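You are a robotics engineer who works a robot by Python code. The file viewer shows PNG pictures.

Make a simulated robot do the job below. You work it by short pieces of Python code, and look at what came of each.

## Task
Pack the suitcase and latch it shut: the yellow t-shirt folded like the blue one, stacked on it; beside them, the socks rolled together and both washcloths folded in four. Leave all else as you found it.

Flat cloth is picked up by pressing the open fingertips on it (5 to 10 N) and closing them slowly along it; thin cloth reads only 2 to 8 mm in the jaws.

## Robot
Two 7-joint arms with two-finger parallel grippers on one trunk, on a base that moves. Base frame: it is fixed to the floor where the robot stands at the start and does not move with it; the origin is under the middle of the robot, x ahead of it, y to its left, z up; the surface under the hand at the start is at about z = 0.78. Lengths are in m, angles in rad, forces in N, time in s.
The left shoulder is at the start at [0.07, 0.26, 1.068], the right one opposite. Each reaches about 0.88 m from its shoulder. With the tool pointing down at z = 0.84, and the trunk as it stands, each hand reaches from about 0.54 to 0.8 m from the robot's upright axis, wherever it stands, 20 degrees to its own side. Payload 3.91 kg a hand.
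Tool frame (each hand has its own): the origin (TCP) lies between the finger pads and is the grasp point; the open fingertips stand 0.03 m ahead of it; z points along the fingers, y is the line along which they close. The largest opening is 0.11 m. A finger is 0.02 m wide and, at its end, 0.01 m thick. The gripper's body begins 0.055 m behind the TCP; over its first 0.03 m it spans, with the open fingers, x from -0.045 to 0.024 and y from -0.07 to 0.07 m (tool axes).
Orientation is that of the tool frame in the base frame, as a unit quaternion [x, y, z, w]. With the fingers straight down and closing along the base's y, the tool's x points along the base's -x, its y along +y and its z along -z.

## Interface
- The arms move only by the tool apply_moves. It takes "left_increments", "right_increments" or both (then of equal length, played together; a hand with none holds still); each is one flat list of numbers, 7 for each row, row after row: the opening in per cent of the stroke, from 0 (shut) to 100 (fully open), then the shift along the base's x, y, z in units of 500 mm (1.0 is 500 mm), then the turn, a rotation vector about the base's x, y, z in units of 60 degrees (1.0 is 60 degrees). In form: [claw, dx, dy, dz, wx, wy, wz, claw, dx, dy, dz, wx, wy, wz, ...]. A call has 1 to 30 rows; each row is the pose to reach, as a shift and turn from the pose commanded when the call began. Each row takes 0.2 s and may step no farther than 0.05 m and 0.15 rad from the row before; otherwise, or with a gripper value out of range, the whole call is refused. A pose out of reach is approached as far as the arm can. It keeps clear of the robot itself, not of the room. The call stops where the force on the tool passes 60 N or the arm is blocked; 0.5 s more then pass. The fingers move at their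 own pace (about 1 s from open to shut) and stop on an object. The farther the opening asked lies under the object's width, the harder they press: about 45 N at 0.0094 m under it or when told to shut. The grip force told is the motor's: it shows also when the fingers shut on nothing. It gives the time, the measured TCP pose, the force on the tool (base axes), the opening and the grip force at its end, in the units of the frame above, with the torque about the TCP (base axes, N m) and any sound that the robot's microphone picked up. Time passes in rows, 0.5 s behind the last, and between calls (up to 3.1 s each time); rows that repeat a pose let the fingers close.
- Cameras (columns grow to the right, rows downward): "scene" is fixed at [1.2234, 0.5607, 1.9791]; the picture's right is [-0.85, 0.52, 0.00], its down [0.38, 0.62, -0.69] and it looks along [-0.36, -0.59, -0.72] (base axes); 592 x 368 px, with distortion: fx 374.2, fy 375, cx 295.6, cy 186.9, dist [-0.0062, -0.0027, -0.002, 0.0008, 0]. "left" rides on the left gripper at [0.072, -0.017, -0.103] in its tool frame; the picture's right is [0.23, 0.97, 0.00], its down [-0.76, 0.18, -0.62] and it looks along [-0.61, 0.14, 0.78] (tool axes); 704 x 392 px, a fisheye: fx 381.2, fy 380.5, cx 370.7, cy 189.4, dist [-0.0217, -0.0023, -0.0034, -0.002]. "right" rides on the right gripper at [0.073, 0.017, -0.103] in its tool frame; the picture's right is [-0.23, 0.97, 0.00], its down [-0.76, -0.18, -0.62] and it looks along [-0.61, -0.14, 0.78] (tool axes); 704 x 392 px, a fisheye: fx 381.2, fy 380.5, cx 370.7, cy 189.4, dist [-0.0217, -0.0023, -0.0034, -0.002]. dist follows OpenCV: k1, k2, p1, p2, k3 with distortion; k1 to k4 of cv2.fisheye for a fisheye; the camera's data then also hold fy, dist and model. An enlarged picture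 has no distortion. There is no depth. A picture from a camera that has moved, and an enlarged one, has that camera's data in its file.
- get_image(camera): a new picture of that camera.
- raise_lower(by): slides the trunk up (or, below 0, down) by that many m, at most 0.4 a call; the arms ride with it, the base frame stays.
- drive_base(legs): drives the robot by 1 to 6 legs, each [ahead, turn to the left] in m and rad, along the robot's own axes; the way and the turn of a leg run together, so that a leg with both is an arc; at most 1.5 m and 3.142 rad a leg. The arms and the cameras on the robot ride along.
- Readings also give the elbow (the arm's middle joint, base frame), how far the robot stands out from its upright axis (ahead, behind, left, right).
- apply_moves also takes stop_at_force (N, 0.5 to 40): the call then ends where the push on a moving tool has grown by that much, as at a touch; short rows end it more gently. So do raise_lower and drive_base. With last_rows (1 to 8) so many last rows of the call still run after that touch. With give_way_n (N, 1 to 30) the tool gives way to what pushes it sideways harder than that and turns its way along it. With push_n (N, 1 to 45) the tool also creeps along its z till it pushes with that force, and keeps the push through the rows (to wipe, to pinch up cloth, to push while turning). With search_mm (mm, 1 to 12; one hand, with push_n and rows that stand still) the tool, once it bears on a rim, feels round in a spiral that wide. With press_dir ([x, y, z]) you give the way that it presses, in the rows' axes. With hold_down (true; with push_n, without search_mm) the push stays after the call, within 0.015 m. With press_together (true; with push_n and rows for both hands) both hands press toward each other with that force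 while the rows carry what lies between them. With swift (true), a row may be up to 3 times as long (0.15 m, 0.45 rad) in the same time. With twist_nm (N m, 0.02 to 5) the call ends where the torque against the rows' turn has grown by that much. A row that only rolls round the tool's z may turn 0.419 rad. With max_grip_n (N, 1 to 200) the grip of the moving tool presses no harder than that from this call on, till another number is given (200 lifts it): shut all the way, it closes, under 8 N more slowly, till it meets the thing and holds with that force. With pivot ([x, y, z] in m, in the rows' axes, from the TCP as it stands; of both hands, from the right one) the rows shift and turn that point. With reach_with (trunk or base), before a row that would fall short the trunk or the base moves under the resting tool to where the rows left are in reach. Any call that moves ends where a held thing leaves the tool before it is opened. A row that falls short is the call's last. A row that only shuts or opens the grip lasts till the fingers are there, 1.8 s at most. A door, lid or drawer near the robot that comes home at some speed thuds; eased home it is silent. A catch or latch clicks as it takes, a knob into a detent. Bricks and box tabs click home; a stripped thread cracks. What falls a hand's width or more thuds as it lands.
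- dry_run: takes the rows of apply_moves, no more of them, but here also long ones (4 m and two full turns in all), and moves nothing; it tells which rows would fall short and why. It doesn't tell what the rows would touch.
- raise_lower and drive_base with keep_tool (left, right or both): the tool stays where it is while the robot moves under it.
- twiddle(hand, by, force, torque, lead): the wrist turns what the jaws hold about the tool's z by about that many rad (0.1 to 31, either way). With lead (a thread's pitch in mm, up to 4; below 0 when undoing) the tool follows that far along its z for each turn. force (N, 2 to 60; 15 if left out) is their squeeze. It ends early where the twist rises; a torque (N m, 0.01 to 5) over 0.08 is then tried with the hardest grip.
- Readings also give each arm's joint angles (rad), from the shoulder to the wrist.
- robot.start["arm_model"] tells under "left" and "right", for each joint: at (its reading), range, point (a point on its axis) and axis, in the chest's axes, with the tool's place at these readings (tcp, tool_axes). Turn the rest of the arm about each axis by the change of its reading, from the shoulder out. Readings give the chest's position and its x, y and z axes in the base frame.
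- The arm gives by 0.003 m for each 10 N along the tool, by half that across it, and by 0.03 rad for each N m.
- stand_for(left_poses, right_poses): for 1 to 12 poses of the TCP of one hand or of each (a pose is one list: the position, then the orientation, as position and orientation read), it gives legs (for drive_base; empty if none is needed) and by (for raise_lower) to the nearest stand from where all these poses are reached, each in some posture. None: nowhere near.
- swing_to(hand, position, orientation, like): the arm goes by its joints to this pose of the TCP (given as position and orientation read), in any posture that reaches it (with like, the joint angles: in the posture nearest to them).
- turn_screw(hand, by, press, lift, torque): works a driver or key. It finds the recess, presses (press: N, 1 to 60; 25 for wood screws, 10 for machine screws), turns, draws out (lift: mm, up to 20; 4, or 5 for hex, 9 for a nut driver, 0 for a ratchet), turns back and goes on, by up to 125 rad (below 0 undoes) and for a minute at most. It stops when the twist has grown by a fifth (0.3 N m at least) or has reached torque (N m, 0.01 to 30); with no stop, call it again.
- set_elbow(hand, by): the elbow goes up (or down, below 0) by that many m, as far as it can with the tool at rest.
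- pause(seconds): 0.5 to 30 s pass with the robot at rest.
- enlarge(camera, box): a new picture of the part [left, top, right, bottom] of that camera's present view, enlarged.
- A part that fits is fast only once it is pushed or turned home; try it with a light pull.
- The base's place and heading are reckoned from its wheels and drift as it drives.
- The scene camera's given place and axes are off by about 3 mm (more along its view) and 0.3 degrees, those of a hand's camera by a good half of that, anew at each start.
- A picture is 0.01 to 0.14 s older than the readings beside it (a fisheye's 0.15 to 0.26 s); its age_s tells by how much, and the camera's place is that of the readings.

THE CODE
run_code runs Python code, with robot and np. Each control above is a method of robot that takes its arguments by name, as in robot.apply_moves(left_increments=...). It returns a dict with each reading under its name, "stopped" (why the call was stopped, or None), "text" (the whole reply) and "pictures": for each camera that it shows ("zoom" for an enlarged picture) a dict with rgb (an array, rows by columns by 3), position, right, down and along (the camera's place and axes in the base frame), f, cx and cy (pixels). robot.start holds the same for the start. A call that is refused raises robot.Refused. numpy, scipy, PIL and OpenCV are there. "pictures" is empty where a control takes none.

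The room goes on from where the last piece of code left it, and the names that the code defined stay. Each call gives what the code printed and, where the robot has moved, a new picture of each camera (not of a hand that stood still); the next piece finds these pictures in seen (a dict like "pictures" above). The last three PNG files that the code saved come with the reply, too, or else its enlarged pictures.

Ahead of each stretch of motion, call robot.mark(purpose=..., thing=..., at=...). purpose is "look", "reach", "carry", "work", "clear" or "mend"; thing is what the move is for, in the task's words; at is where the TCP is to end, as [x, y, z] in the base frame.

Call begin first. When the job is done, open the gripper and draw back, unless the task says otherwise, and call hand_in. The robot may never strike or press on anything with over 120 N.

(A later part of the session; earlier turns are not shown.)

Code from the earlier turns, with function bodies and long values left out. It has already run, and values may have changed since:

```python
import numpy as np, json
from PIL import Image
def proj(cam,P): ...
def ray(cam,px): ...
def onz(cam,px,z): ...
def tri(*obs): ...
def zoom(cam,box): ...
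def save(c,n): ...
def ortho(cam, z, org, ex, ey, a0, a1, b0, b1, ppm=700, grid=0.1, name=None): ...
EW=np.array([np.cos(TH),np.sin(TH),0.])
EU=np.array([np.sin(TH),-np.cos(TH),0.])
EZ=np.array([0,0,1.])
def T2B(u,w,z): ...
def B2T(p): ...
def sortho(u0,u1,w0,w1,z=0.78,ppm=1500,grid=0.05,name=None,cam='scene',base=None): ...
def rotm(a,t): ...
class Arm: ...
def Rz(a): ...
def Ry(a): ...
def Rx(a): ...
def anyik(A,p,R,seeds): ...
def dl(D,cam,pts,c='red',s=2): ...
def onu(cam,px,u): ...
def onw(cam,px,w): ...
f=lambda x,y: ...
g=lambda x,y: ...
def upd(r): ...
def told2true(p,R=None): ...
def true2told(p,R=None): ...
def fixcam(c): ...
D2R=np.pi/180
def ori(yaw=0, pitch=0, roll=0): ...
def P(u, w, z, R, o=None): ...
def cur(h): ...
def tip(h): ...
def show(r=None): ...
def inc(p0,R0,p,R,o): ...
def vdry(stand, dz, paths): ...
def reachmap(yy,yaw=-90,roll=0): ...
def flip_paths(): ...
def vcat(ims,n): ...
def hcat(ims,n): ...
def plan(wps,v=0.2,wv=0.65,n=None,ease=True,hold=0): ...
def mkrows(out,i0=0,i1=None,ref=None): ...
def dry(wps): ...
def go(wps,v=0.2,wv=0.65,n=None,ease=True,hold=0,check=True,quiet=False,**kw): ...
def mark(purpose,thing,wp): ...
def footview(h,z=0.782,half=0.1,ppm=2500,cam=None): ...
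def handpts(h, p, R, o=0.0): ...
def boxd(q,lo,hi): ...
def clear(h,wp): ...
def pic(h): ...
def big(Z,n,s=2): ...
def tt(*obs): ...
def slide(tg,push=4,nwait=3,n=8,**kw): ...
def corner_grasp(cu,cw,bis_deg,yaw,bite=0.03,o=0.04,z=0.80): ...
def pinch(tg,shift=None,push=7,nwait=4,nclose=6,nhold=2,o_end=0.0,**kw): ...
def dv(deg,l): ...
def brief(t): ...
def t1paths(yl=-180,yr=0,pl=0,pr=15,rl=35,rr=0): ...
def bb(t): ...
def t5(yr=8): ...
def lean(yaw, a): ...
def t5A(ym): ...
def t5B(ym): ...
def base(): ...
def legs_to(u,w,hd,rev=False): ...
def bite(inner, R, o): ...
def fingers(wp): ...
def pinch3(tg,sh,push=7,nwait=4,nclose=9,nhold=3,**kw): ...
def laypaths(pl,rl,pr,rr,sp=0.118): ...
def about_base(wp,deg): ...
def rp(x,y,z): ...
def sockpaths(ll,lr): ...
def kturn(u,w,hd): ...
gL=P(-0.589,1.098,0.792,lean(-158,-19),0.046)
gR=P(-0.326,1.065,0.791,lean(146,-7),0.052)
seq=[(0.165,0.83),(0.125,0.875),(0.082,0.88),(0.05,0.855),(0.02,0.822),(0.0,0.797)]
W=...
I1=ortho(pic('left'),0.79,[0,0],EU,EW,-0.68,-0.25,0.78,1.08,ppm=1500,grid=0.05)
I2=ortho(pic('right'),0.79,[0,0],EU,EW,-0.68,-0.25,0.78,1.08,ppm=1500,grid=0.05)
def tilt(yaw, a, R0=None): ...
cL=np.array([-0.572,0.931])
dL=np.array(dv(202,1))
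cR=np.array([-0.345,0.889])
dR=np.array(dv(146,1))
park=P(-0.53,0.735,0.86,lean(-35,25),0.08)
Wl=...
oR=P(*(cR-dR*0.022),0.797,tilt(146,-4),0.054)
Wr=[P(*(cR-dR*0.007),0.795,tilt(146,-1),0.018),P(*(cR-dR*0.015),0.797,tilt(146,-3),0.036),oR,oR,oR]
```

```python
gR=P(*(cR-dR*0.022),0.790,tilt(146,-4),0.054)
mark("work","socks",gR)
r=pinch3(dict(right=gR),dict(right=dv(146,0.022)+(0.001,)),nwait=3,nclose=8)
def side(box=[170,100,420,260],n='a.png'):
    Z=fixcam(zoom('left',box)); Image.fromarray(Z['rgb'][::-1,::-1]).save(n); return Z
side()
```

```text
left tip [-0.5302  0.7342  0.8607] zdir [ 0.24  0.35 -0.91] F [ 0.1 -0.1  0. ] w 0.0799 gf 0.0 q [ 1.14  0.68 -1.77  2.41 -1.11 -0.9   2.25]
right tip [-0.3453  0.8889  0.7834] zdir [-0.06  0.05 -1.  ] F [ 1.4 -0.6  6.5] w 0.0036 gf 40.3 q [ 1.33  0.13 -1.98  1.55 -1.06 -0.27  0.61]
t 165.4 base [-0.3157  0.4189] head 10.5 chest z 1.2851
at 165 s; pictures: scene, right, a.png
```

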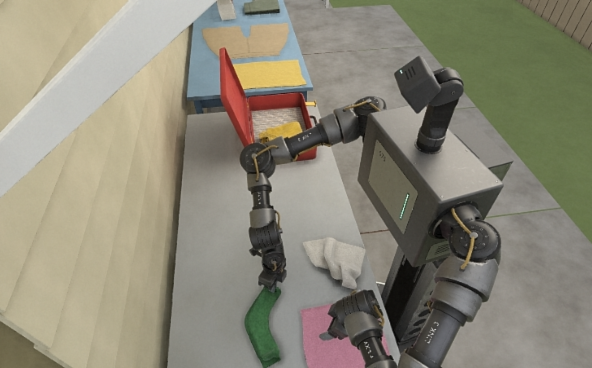

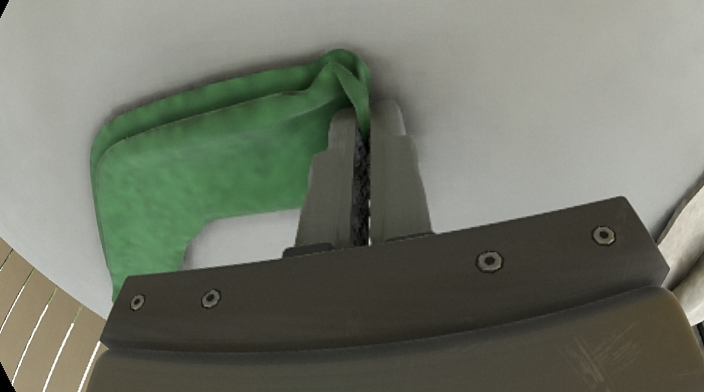

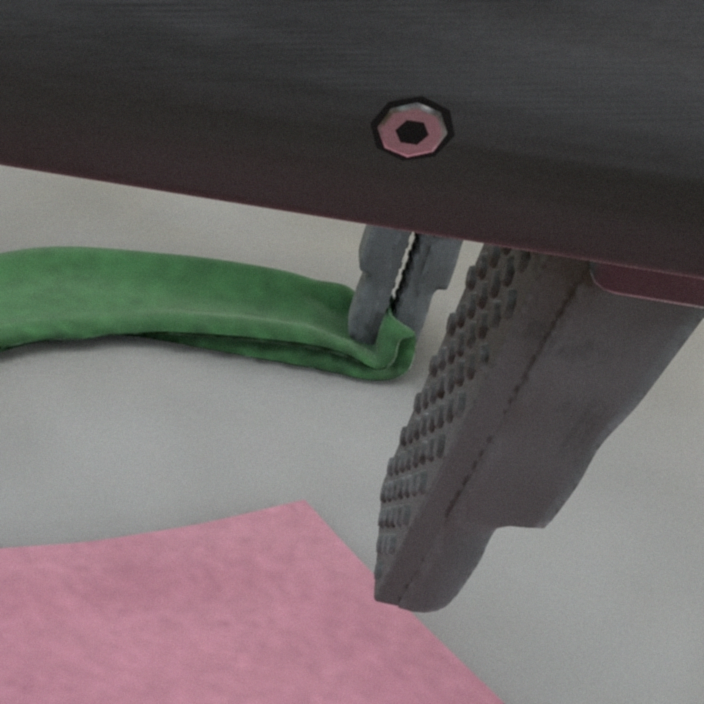

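```python
Wr=[P(-0.335,0.886,0.797,tilt(148,-4)),P(-0.23,0.885,0.802,tilt(155,-4)),P(-0.115,0.885,0.80,tilt(162,0))]
Wl=[P(-0.52,0.735,0.86,lean(-36,25)),P(-0.45,0.735,0.865,lean(-40,24)),P(-0.39,0.745,0.87,lean(-45,22),0.105)]
print(dry(dict(left=Wl,right=Wr)))
mark("carry","socks",Wr[-1])
r=go(dict(left=Wl,right=Wr),v=0.1)
Z=sortho(-0.45,0.0,0.72,1.05,z=0.79,ppm=2000,name='a.png')
```

```text
every row is in reach
rows 14
left tip [-0.3906  0.7462  0.8695] zdir [ 0.27  0.26 -0.93] F [ 0.1 -0.3  0. ] w 0.104 gf 0.0 q [ 1.35  0.13 -1.92  2.26 -1.2  -0.75  2.62]
right tip [-0.1152  0.8857  0.7976] zdir [ 0.01 -0.   -1.  ] F [-0.1 -0.  -0.3] w 0.0036 gf 39.8 q [ 1.42  0.66 -2.11  1.89 -1.   -0.3   0.1 ]
t 168.7 base [-0.3157  0.4189] head 10.5 chest z 1.2837
at 169 s; pictures: scene, right, left, a.png
```

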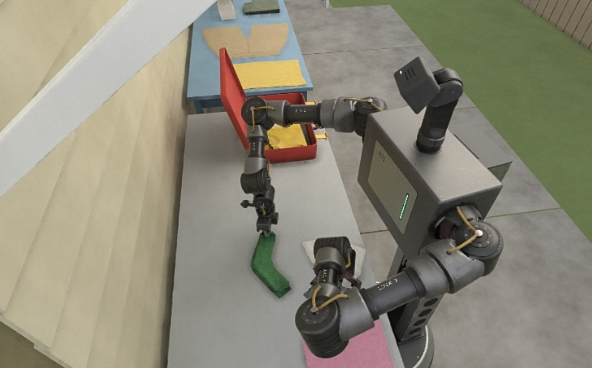

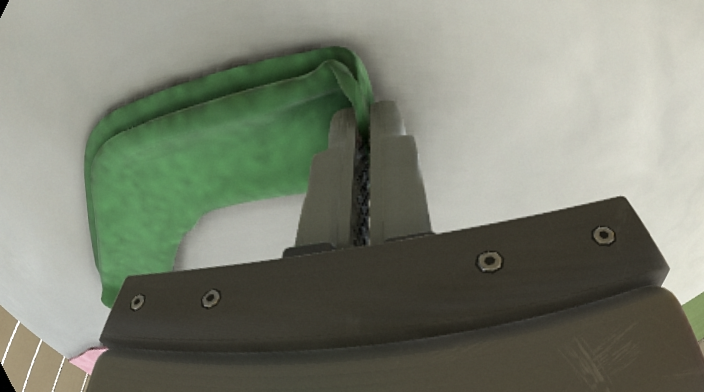

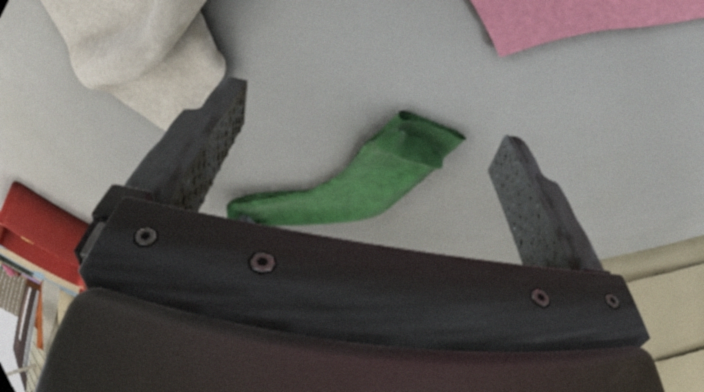

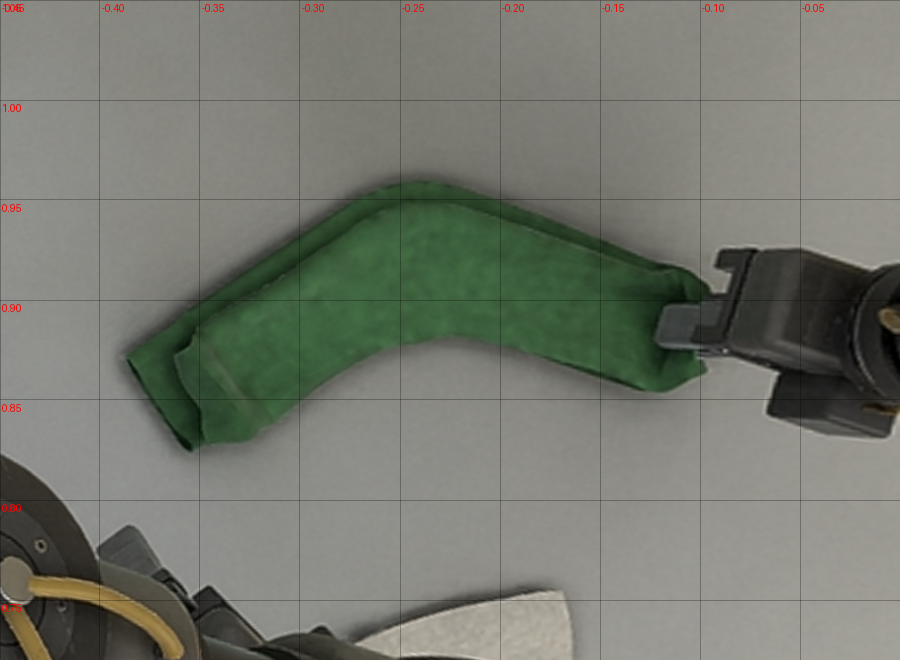

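```python
def SP(org,ang,s,z,a,o=None,lat=0.0,yaw=None):
    d=np.array(dv(ang,1)); n=np.array(dv(ang-90,1)); c=np.array(org)+d*s+n*lat
    return P(c[0],c[1],z,tilt(ang,a,None if yaw is None else ori(yaw)),o)
o1=(-0.115,0.886); A1=162
Wr=[SP(o1,A1,0.004,0.812,12),SP(o1,A1,0.018,0.816,30),SP(o1,A1,0.034,0.805,45)]
W2=[SP(o1,A1,0.037,0.807,45,0.012),SP(o1,A1,0.06,0.815,42,0.014),SP(o1,A1,0.075,0.84,32,0.03),SP(o1,A1,0.05,0.865,12,0.05)]
print(dry(dict(right=Wr+W2)))
mark("work","socks",Wr[-1])
r=go(dict(right=Wr),v=0.08,wv=0.6)
Z=side([200,130,440,260],'b.png')
r=go(dict(right=W2),v=0.08,wv=0.6)
Z=side([200,130,440,260],'c.png')
big(zoom('scene',[235,225,305,300]),'a.png')
```

```text
every row is in reach
rows 9
left tip [-0.3905  0.7462  0.8693] zdir [ 0.27  0.26 -0.93] F [ 0.2  0.1 -0.3] w 0.104 gf 0.0 q [ 1.34  0.13 -1.92  2.25 -1.2  -0.76  2.61]
right tip [-0.1477  0.8963  0.8045] zdir [ 0.67 -0.22 -0.71] F [-0.1  0.6  0.4] w 0.0033 gf 39.5 q [ 1.39 -0.15 -2.55  1.13 -1.41  0.4   0.14]
t 171.0 base [-0.3157  0.4189] head 10.5 chest z 1.2853
rows 9
left tip [-0.3906  0.7461  0.8693] zdir [ 0.27  0.26 -0.93] F [ 0.2 -0.2 -0.4] w 0.104 gf 0.0 q [ 1.34  0.13 -1.92  2.25 -1.2  -0.76  2.61]
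right tip [-0.1625  0.9017  0.8648] zdir [ 0.2  -0.07 -0.98] F [-0.1 -0.1  0. ] w 0.0502 gf 0.1 q [ 1.66  0.34 -2.24  1.83 -1.13 -0.    0.37]
t 173.3 base [-0.3157  0.4189] head 10.5 chest z 1.2852
at 173 s; pictures: scene, right, b.png, c.png, a.png
```

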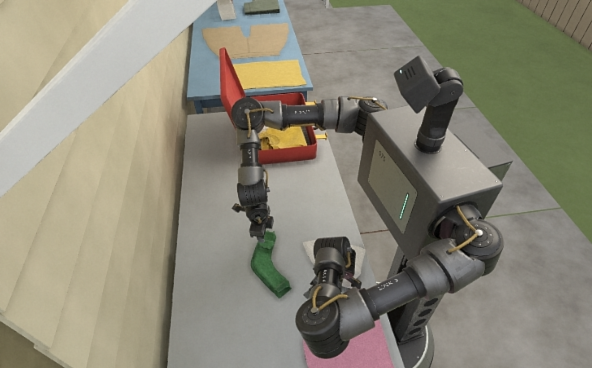

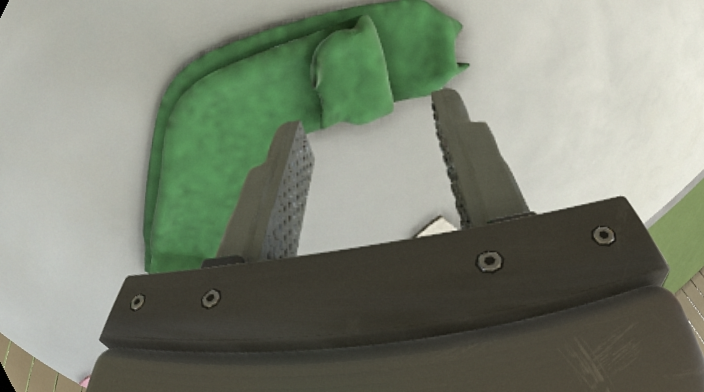

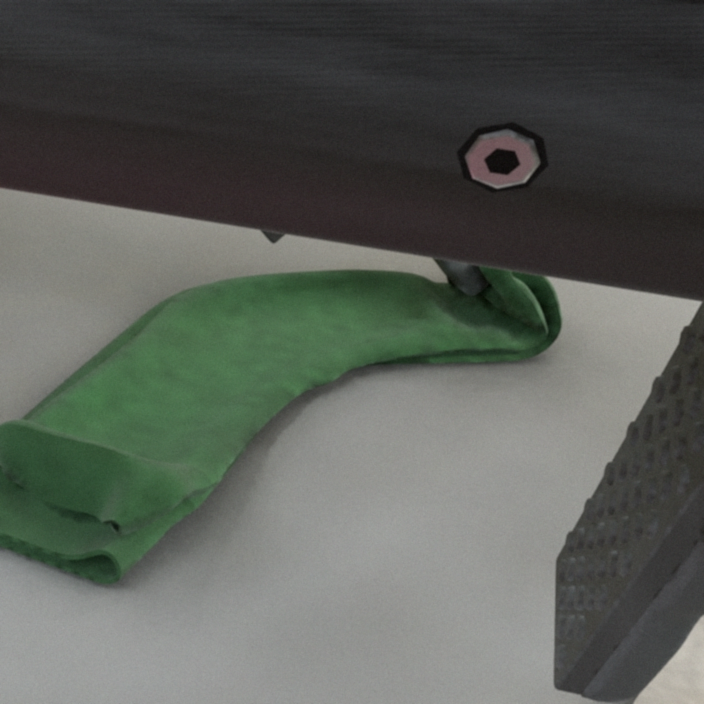

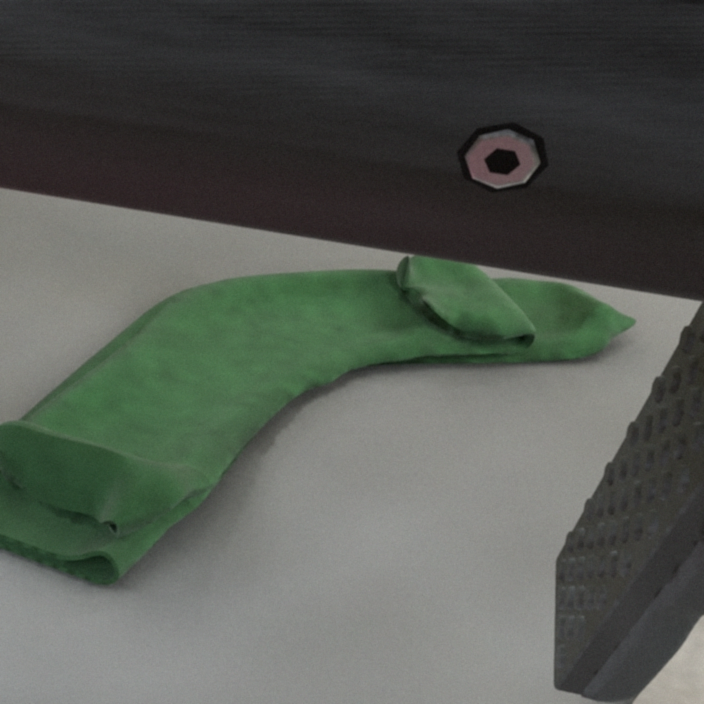

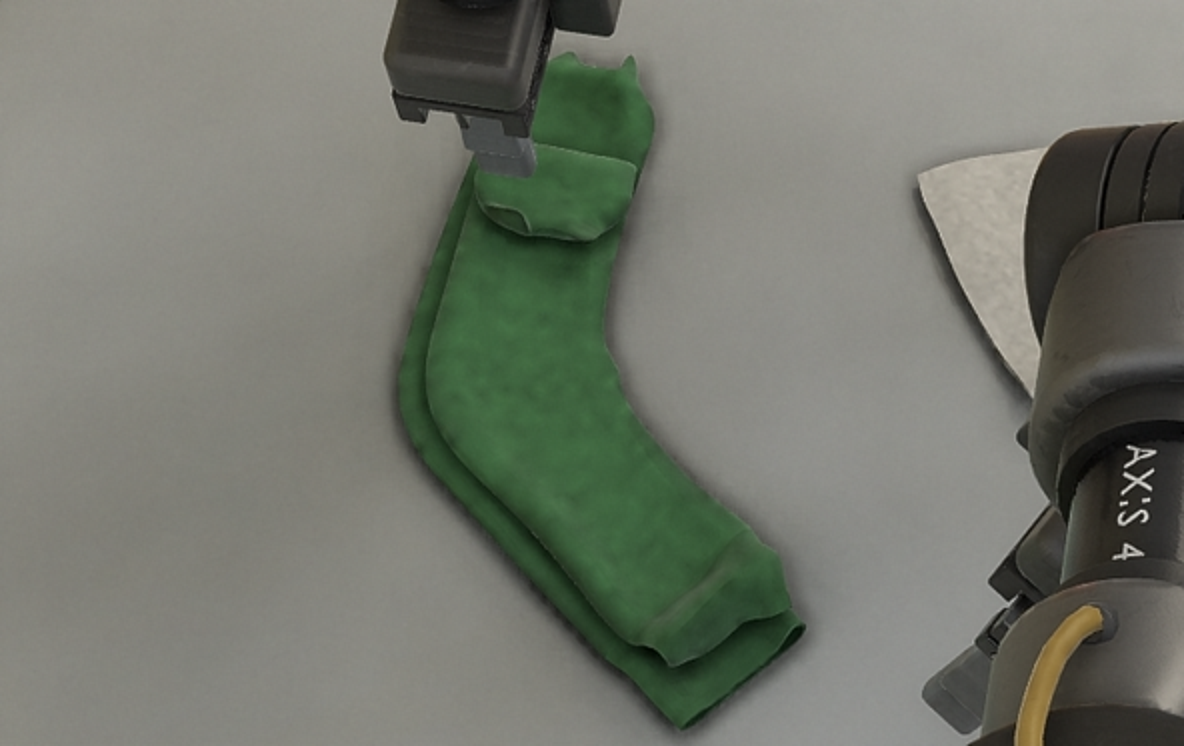

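```python
def sockview(n='a.png',z=0.795,u0=-0.42,u1=-0.04,w0=0.77,w1=1.02):
    Zs=zoom('scene',[235,215,310,305]); ims=[ortho(c,z,[0,0],EU,EW,u0,u1,w0,w1,ppm=1800,grid=0.02) for c in(Zs,pic('right'))]
    hcat(ims,n)
sockview(z=0.79)
```

```text
at 173 s; pictures: a.png
```

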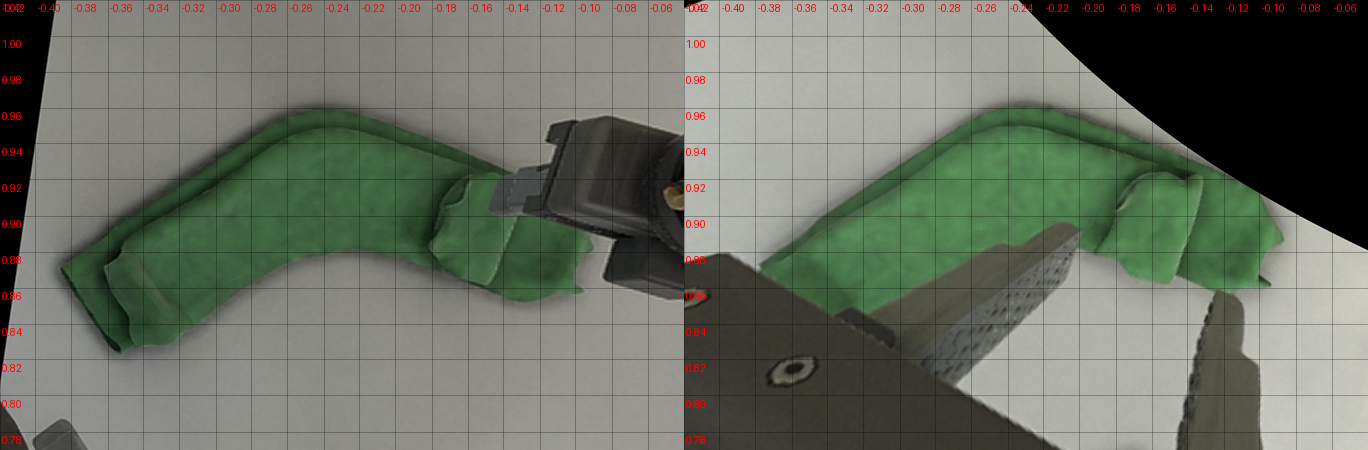

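```python
mark("work","socks",SP(o1,A1,0.098,0.817,40))
r=go(dict(right=[SP(o1,A1,0.0,0.84,2,0.044),SP(o1,A1,-0.010,0.80,-2,0.044)]),v=0.1,quiet=True)
r=pinch3(dict(right=SP(o1,A1,-0.010,0.789,-2,0.044)),dict(right=dv(A1,0.018)+(0.0,)),nwait=3,nclose=7)
Wr=[SP(o1,A1,0.014,0.805,4),SP(o1,A1,0.034,0.83,14),SP(o1,A1,0.06,0.842,25),SP(o1,A1,0.085,0.835,35),SP(o1,A1,0.099,0.818,42)]
r=go(dict(right=Wr),v=0.06,wv=0.5)
Z=side([200,130,440,260],'b.png')
big(zoom('scene',[235,225,305,300]),'a.png')
```

```text
left tip [-0.3905  0.7453  0.8698] zdir [ 0.27  0.26 -0.93] F [ 0.2 -0.  -0.1] w 0.104 gf 0.1 q [ 1.34  0.13 -1.92  2.26 -1.2  -0.76  2.62]
right tip [-0.123   0.8889  0.7818] zdir [-0.04  0.01 -1.  ] F [ 1.5 -1.2  8.3] w 0.0033 gf 45.2 q [ 1.38  0.66 -2.11  1.85 -0.92 -0.32  0.04]
t 178.7 base [-0.3157  0.4189] head 10.5 chest z 1.2849
rows 15
left tip [-0.3904  0.7457  0.8695] zdir [ 0.27  0.26 -0.93] F [ 0.3 -0.1 -0.1] w 0.104 gf 0.1 q [ 1.34  0.13 -1.92  2.26 -1.2  -0.76  2.62]
right tip [-0.2084  0.9146  0.8159] zdir [ 0.63 -0.2  -0.75] F [-0.2  0.5  0.4] w 0.003 gf 45.6 q [ 1.39 -0.27 -2.57  0.92 -1.43  0.52  0.05]
t 182.3 base [-0.3157  0.4189] head 10.5 chest z 1.2849
at 182 s; pictures: scene, right, b.png, a.png
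```

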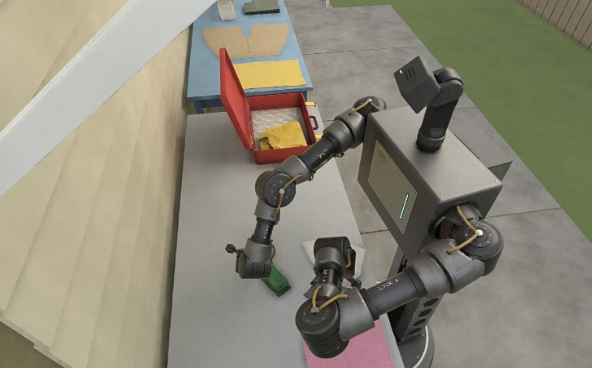

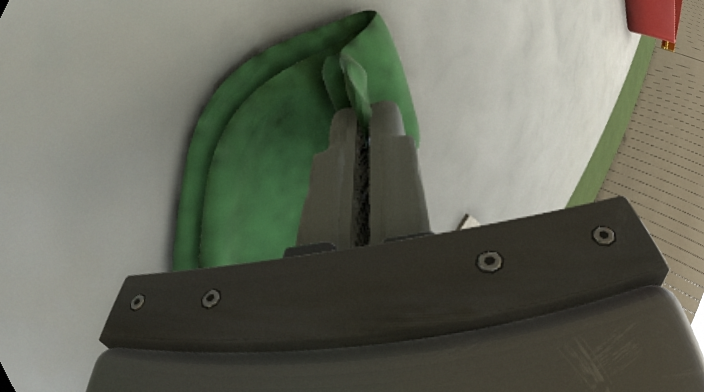

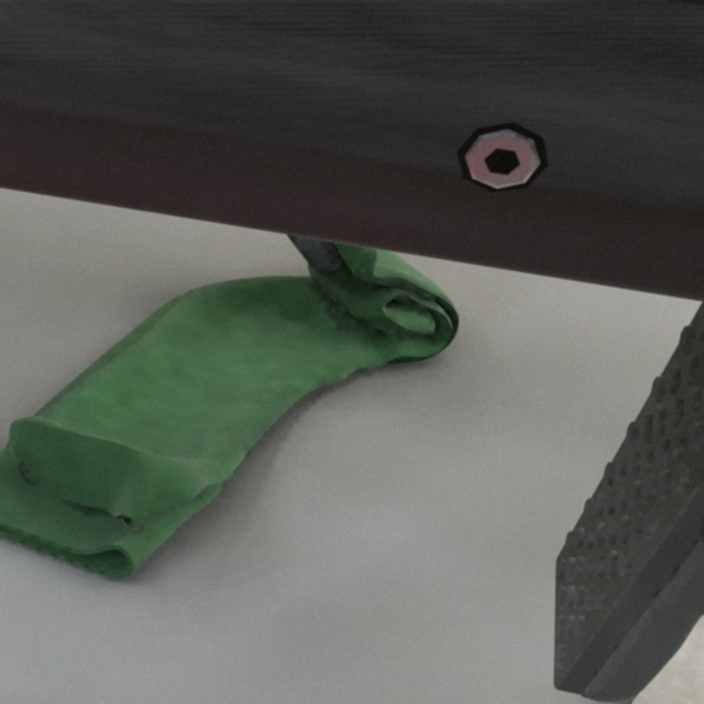

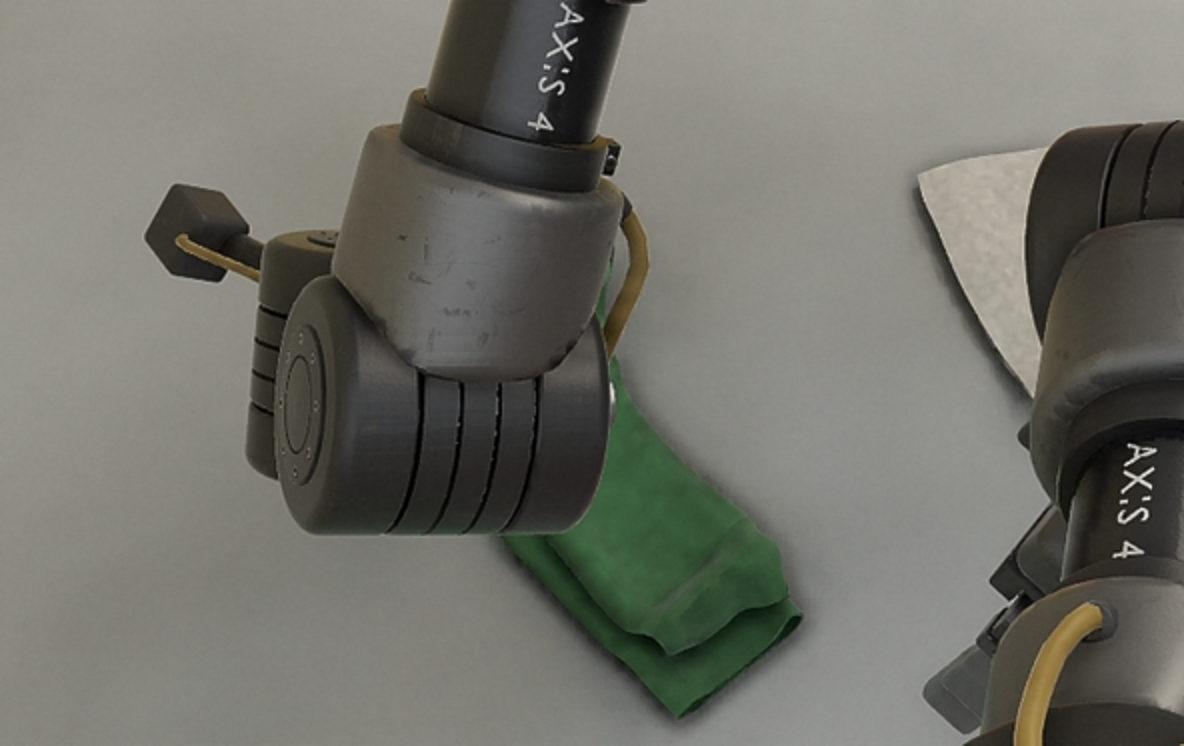

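```python
W2=[SP(o1,A1,0.106,0.808,42),SP(o1,A1,0.109,0.808,42,0.012),SP(o1,A1,0.132,0.812,38,0.014),SP(o1,A1,0.142,0.84,26,0.03),SP(o1,A1,0.09,0.875,0,0.06)]
r=go(dict(right=W2),v=0.07,wv=0.55)
Z=side([200,130,440,260],'b.png')
sockview(z=0.80)
```

```text
Traceback (most recent call last):
  File "code73", line 3, in <module>
    r=go(dict(right=W2),v=0.07,wv=0.55)
  File "code15", line 51, in go
    if 'every row is in reach' not in t: raise RuntimeError(t)
                                         ^^^^^^^^^^^^^^^^^^^^^
RuntimeError: right hand would fall short: row 1, 2, 3, 4 (row 1: joint 3, 5 at its end (1 is at the shoulder); short by 0.008 m and 0.017 rad; another posture of the arm reaches the last pose; with reach_with the robot looks for a place from which the rows are in reach)
at 182 s; pictures: scene
```

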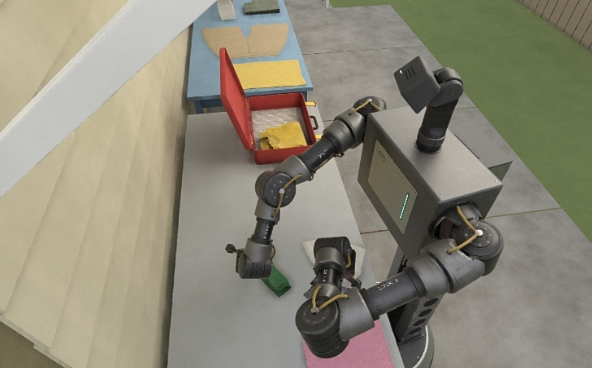

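```python
W2=[SP(o1,A1,0.106,0.808,36),SP(o1,A1,0.109,0.808,35,0.012),SP(o1,A1,0.132,0.811,27,0.014),SP(o1,A1,0.14,0.84,18,0.03),SP(o1,A1,0.09,0.875,0,0.06)]
r=go(dict(right=W2),v=0.07,wv=0.55)
Z=side([200,130,440,260],'b.png')
sockview(z=0.80)
```

```text
rows 13
left tip [-0.3907  0.7458  0.8694] zdir [ 0.27  0.26 -0.93] F [ 0.1  0.  -0.2] w 0.104 gf 0.1 q [ 1.34  0.13 -1.92  2.26 -1.2  -0.76  2.62]
right tip [-0.2012  0.9154  0.8738] zdir [ 0.01 -0.01 -1.  ] F [-0.2  0.1 -0.2] w 0.0611 gf 0.0 q [ 1.65  0.42 -2.16  1.87 -1.03 -0.08  0.33]
t 185.6 base [-0.3157  0.4189] head 10.5 chest z 1.2849
at 186 s; pictures: scene, right, b.png, a.png
```

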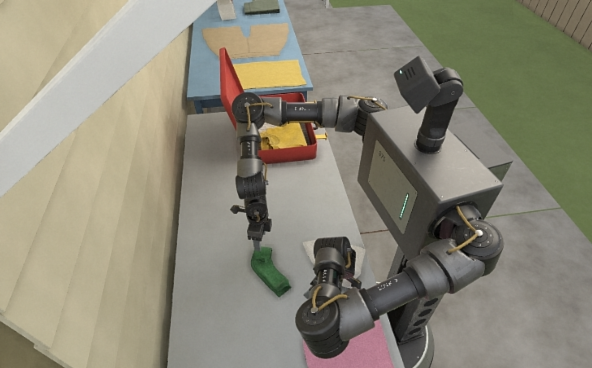

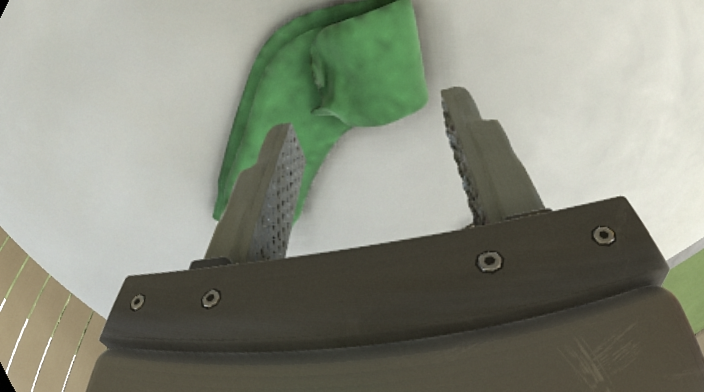

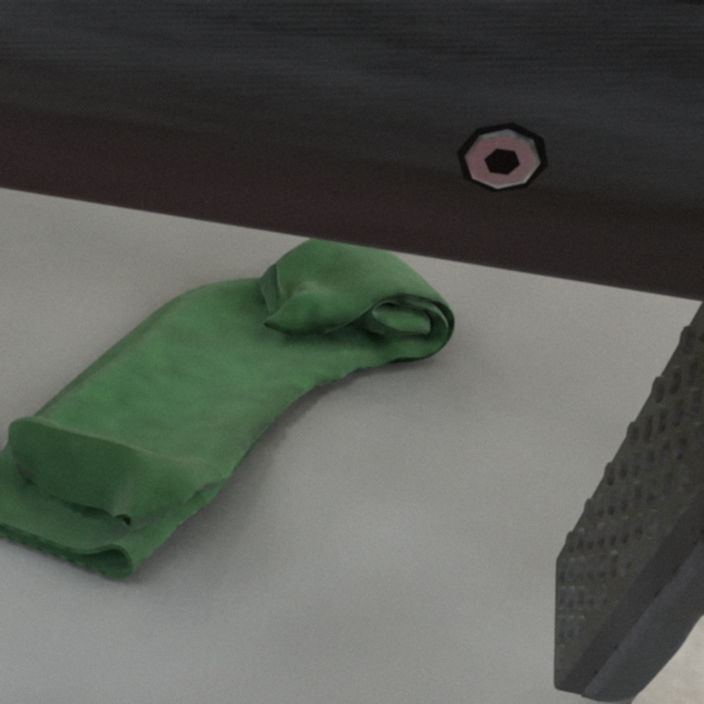

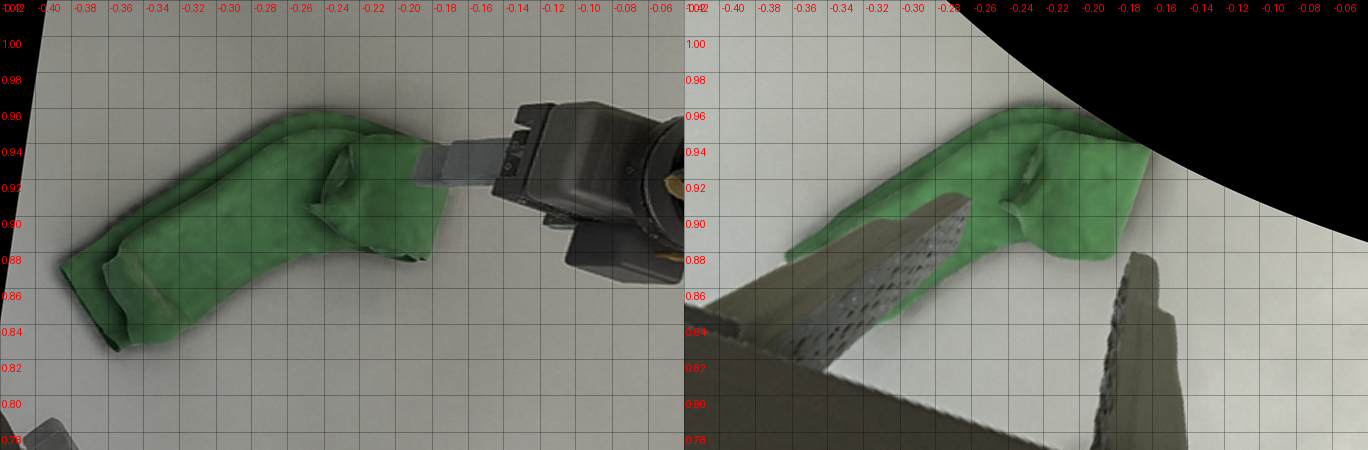

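```python
def TP(u,w,z,ang,a,o=None): return P(u,w,z,tilt(ang,a),o)
park=P(-0.50,0.74,0.875,lean(-50,22),0.104)
pre=SP(o1,A1,0.068,0.82,-5,0.048,lat=0.002)
Wr=[TP(-0.204,0.912,0.815,168,4),TP(-0.22,0.913,0.838,182,12),TP(-0.24,0.909,0.84,198,22),TP(-0.258,0.90,0.824,214,32)]
print(dry(dict(right=[pre]+Wr,left=[park]*5)))
mark("work","socks",Wr[-1])
r=go(dict(right=[pre],left=[park]),v=0.14,quiet=True)
r=pinch3(dict(right=SP(o1,A1,0.068,0.795,-5,0.048,lat=0.002)),dict(right=dv(A1,0.017)+(0.001,)),nwait=4,nclose=7,push=6)
Z=side([200,110,440,260],'c.png')
r=go(dict(right=Wr),v=0.06,wv=0.5)
Z=side([200,110,440,260],'b.png')
```

```text
every row is in reach
left tip [-0.4995  0.7396  0.8754] zdir [ 0.29  0.24 -0.93] F [ 0.4 -0.1 -0.3] w 0.104 gf 0.0 q [ 1.3   0.58 -1.86  2.37 -1.06 -0.7   2.1 ]
right tip [-0.1965  0.9138  0.7885] zdir [-0.08  0.03 -1.  ] F [ 1.2 -0.5  5.3] w 0.0076 gf 40.3 q [ 1.44  0.48 -2.17  1.76 -0.85 -0.24  0.15]
t 190.6 base [-0.3157  0.4189] head 10.5 chest z 1.285
rows 14
left tip [-0.4997  0.7399  0.8753] zdir [ 0.29  0.24 -0.93] F [ 0.  -0.1 -0.2] w 0.104 gf 0.0 q [ 1.3   0.58 -1.86  2.37 -1.05 -0.71  2.1 ]
right tip [-0.2578  0.9007  0.822 ] zdir [ 0.44  0.29 -0.85] F [-0.4  1.2  0.5] w 0.0073 gf 38.8 q [ 1.52 -0.22 -2.39  1.59 -1.32 -0.15 -0.11]
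t 193.8 base [-0.3157  0.4189] head 10.5 chest z 1.2859
at 194 s; pictures: scene, right, left, c.png, b.png
```

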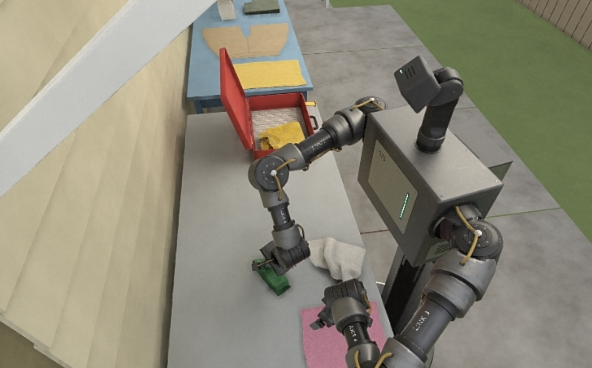

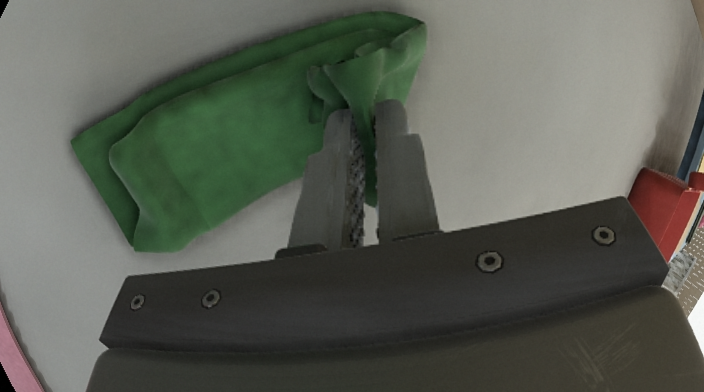

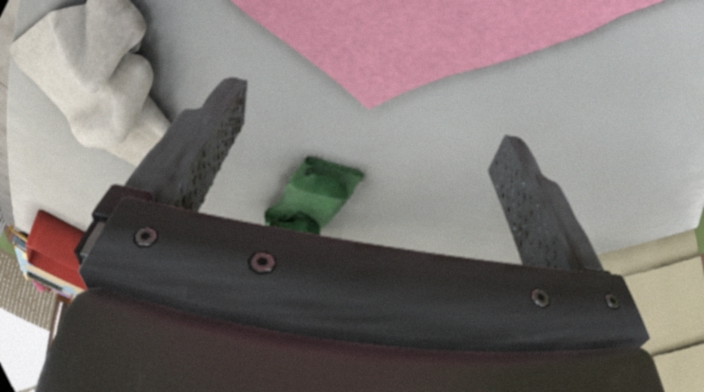

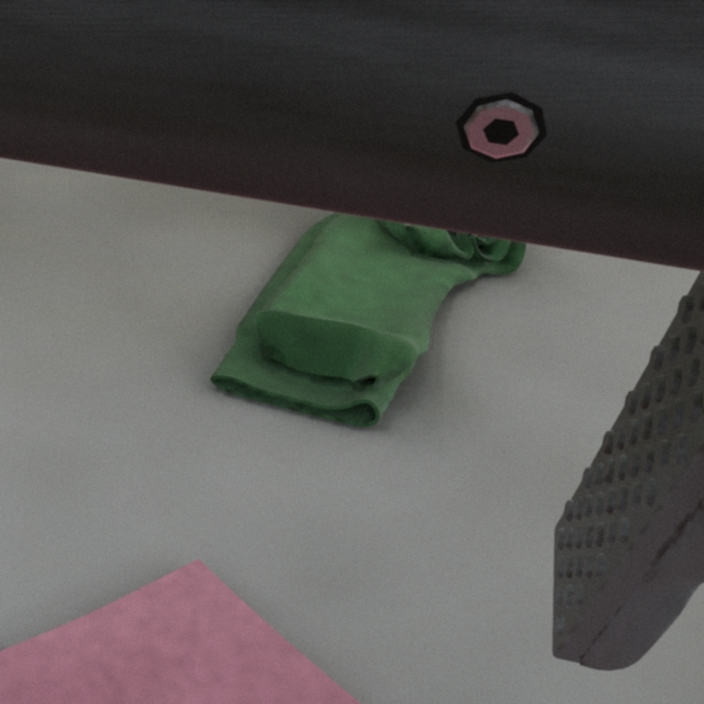

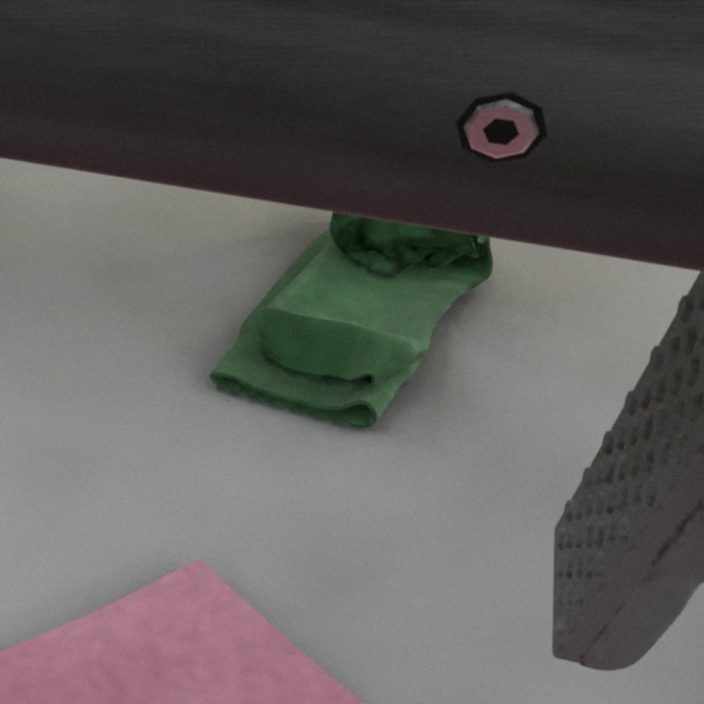

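```python
save(zoom('right',[270,0,450,170]),'a.png')
big(zoom('scene',[240,240,300,300]),'b.png')
side([260,165,350,245],'c.png')
```

```text
at 195 s; pictures: a.png, b.png, c.png
```

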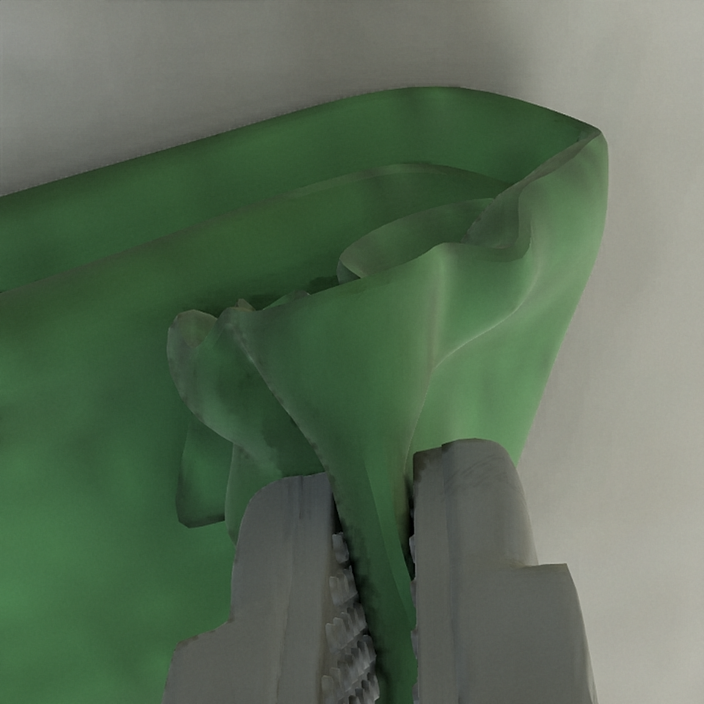

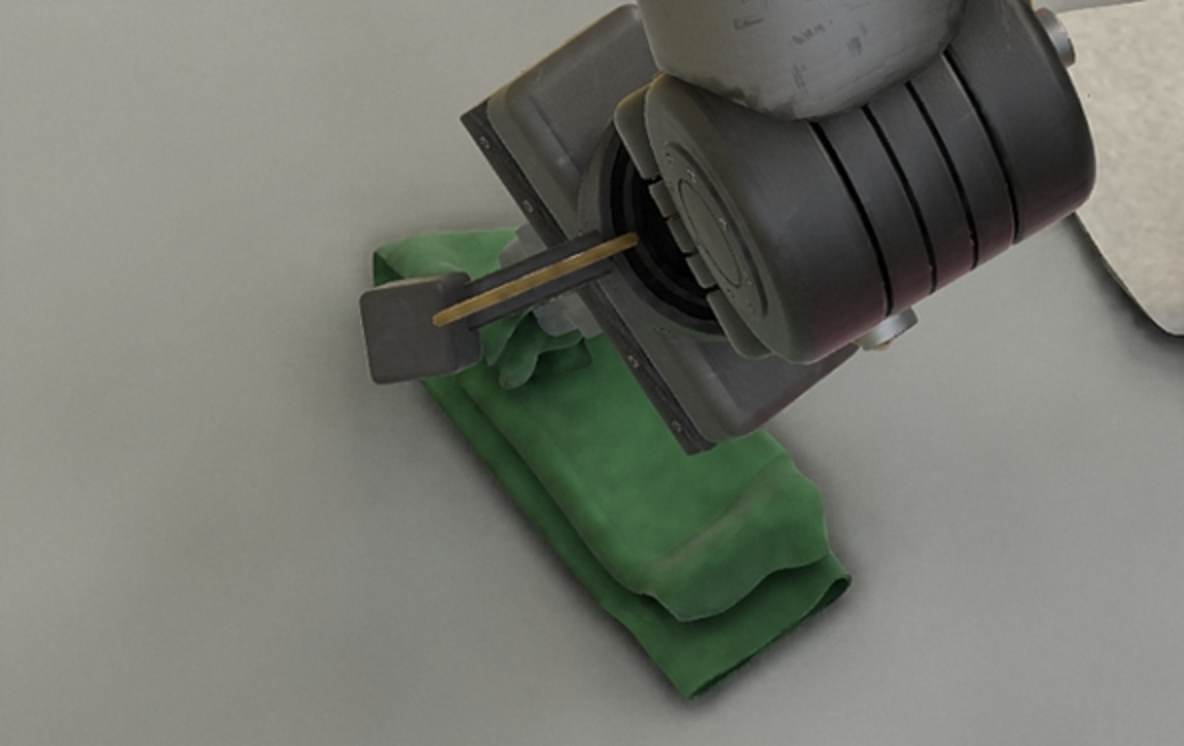

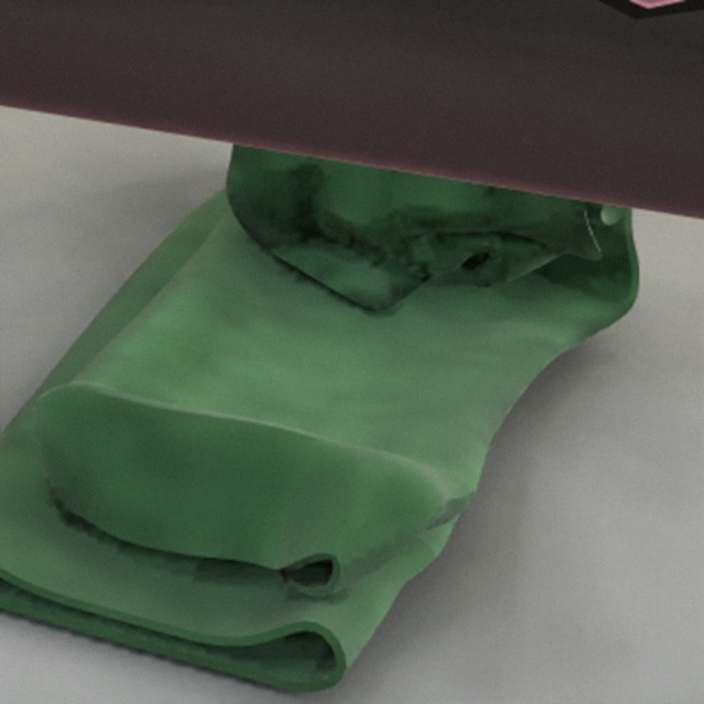

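```python
W2=[TP(-0.272,0.891,0.815,214,33),TP(-0.276,0.888,0.815,214,33,0.02),TP(-0.295,0.876,0.822,214,26,0.028),TP(-0.303,0.871,0.85,214,14,0.04),TP(-0.27,0.895,0.885,212,0,0.06)]
r=go(dict(right=W2),v=0.06,wv=0.5)
side([250,140,380,250],'c.png')
sockview(z=0.805)
```

```text
rows 14
left tip [-0.4997  0.74    0.8752] zdir [ 0.29  0.24 -0.93] F [ 0.  -0.1 -0.1] w 0.104 gf 0.1 q [ 1.3   0.58 -1.86  2.37 -1.06 -0.7   2.1 ]
right tip [-0.2696  0.8948  0.8845] zdir [ 0.  0. -1.] F [-0.1 -0.2 -0.1] w 0.0584 gf 0.0 q [ 1.68  0.25 -2.15  1.87 -1.01 -0.06 -0.37]
t 198.5 base [-0.3157  0.4189] head 10.5 chest z 1.2852
at 199 s; pictures: scene, right, c.png, a.png
```

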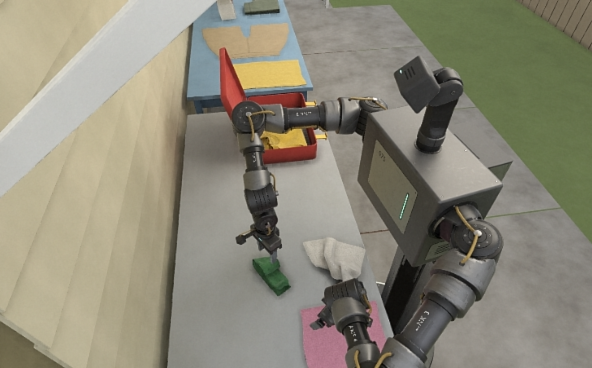

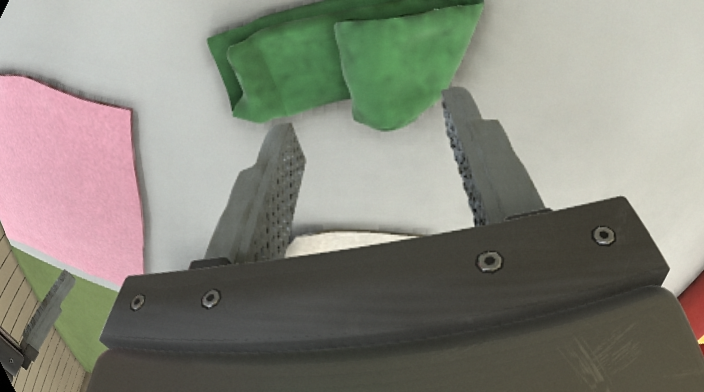

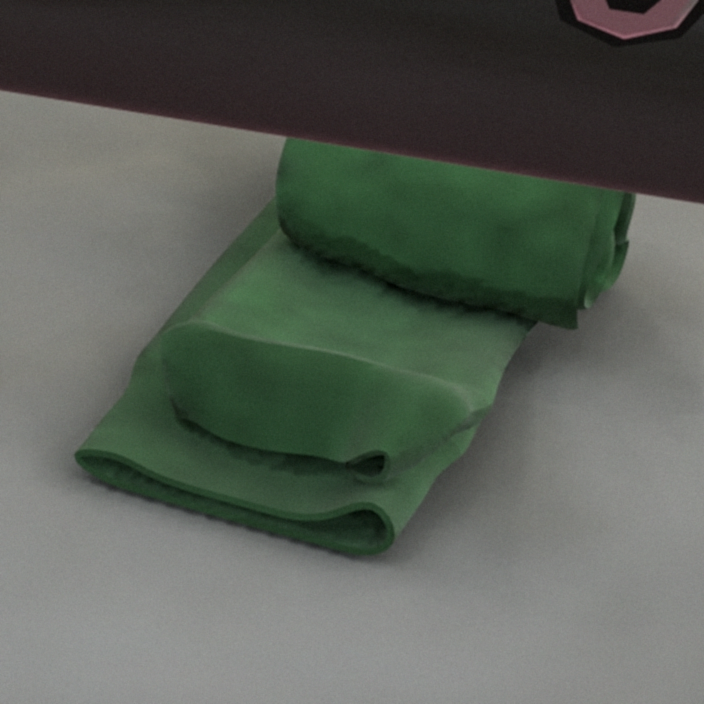

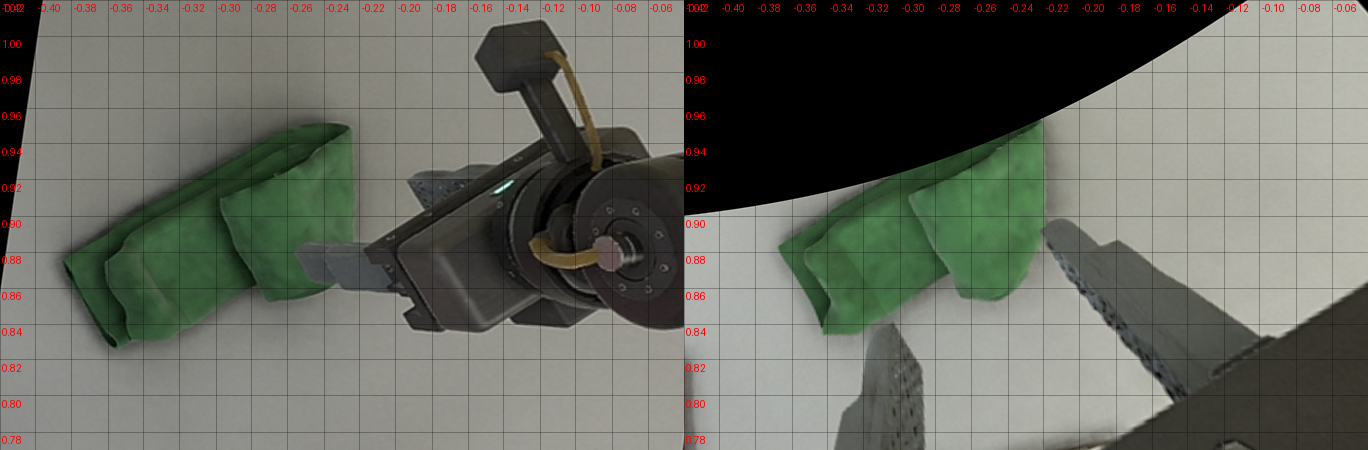

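```python
park=P(-0.56,0.74,0.88,lean(-55,22),0.104)
c=np.array([-0.229,0.912])
pre=TP(c[0],c[1],0.835,200,-6,0.05)
Wr=[TP(-0.256,0.90,0.822,203,2),TP(-0.275,0.889,0.846,207,10),TP(-0.30,0.874,0.847,211,20),TP(-0.325,0.859,0.826,212,30)]
W2=[TP(-0.329,0.857,0.825,212,29,0.022),TP(-0.347,0.846,0.832,212,22,0.03),TP(-0.352,0.843,0.862,212,12,0.045),TP(-0.33,0.86,0.895,212,0,0.08)]
print(dry(dict(right=[pre]+Wr+W2,left=[park]*9)))
mark("work","socks",Wr[-1])
r=go(dict(right=[pre],left=[park]),v=0.14,quiet=True)
r=pinch3(dict(right=TP(c[0],c[1],0.799,200,-6,0.05)),dict(right=dv(200,0.018)+(0.001,)),nwait=4,nclose=7,push=5)
r=go(dict(right=Wr),v=0.06,wv=0.5)
save(zoom('right',[230,0,470,200]),'a.png'); side([230,130,380,250],'c.png')
```

```text
every row is in reach
left tip [-0.5601  0.7394  0.88  ] zdir [ 0.3   0.22 -0.93] F [ 0.3 -0.1 -0.3] w 0.104 gf 0.0 q [ 1.3   0.82 -1.83  2.36 -0.95 -0.56  1.74]
right tip [-0.2475  0.9049  0.7894] zdir [-0.1  -0.04 -0.99] F [1.1 0.  3.8] w 0.0053 gf 35.2 q [ 1.45  0.36 -2.17  1.69 -0.84 -0.13 -0.44]
t 203.6 base [-0.3157  0.4189] head 10.5 chest z 1.2844
rows 15
left tip [-0.5601  0.7397  0.8799] zdir [ 0.3   0.22 -0.93] F [ 0.2 -0.2 -0.3] w 0.104 gf 0.0 q [ 1.3   0.82 -1.83  2.36 -0.95 -0.56  1.74]
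right tip [-0.3249  0.8595  0.8243] zdir [ 0.43  0.26 -0.87] F [-0.3  1.2  0.5] w 0.005 gf 33.8 q [ 1.47 -0.35 -2.29  1.48 -1.41 -0.08 -0.06]
t 207.1 base [-0.3157  0.4189] head 10.5 chest z 1.2844
at 207 s; pictures: scene, right, left, a.png, c.png
```

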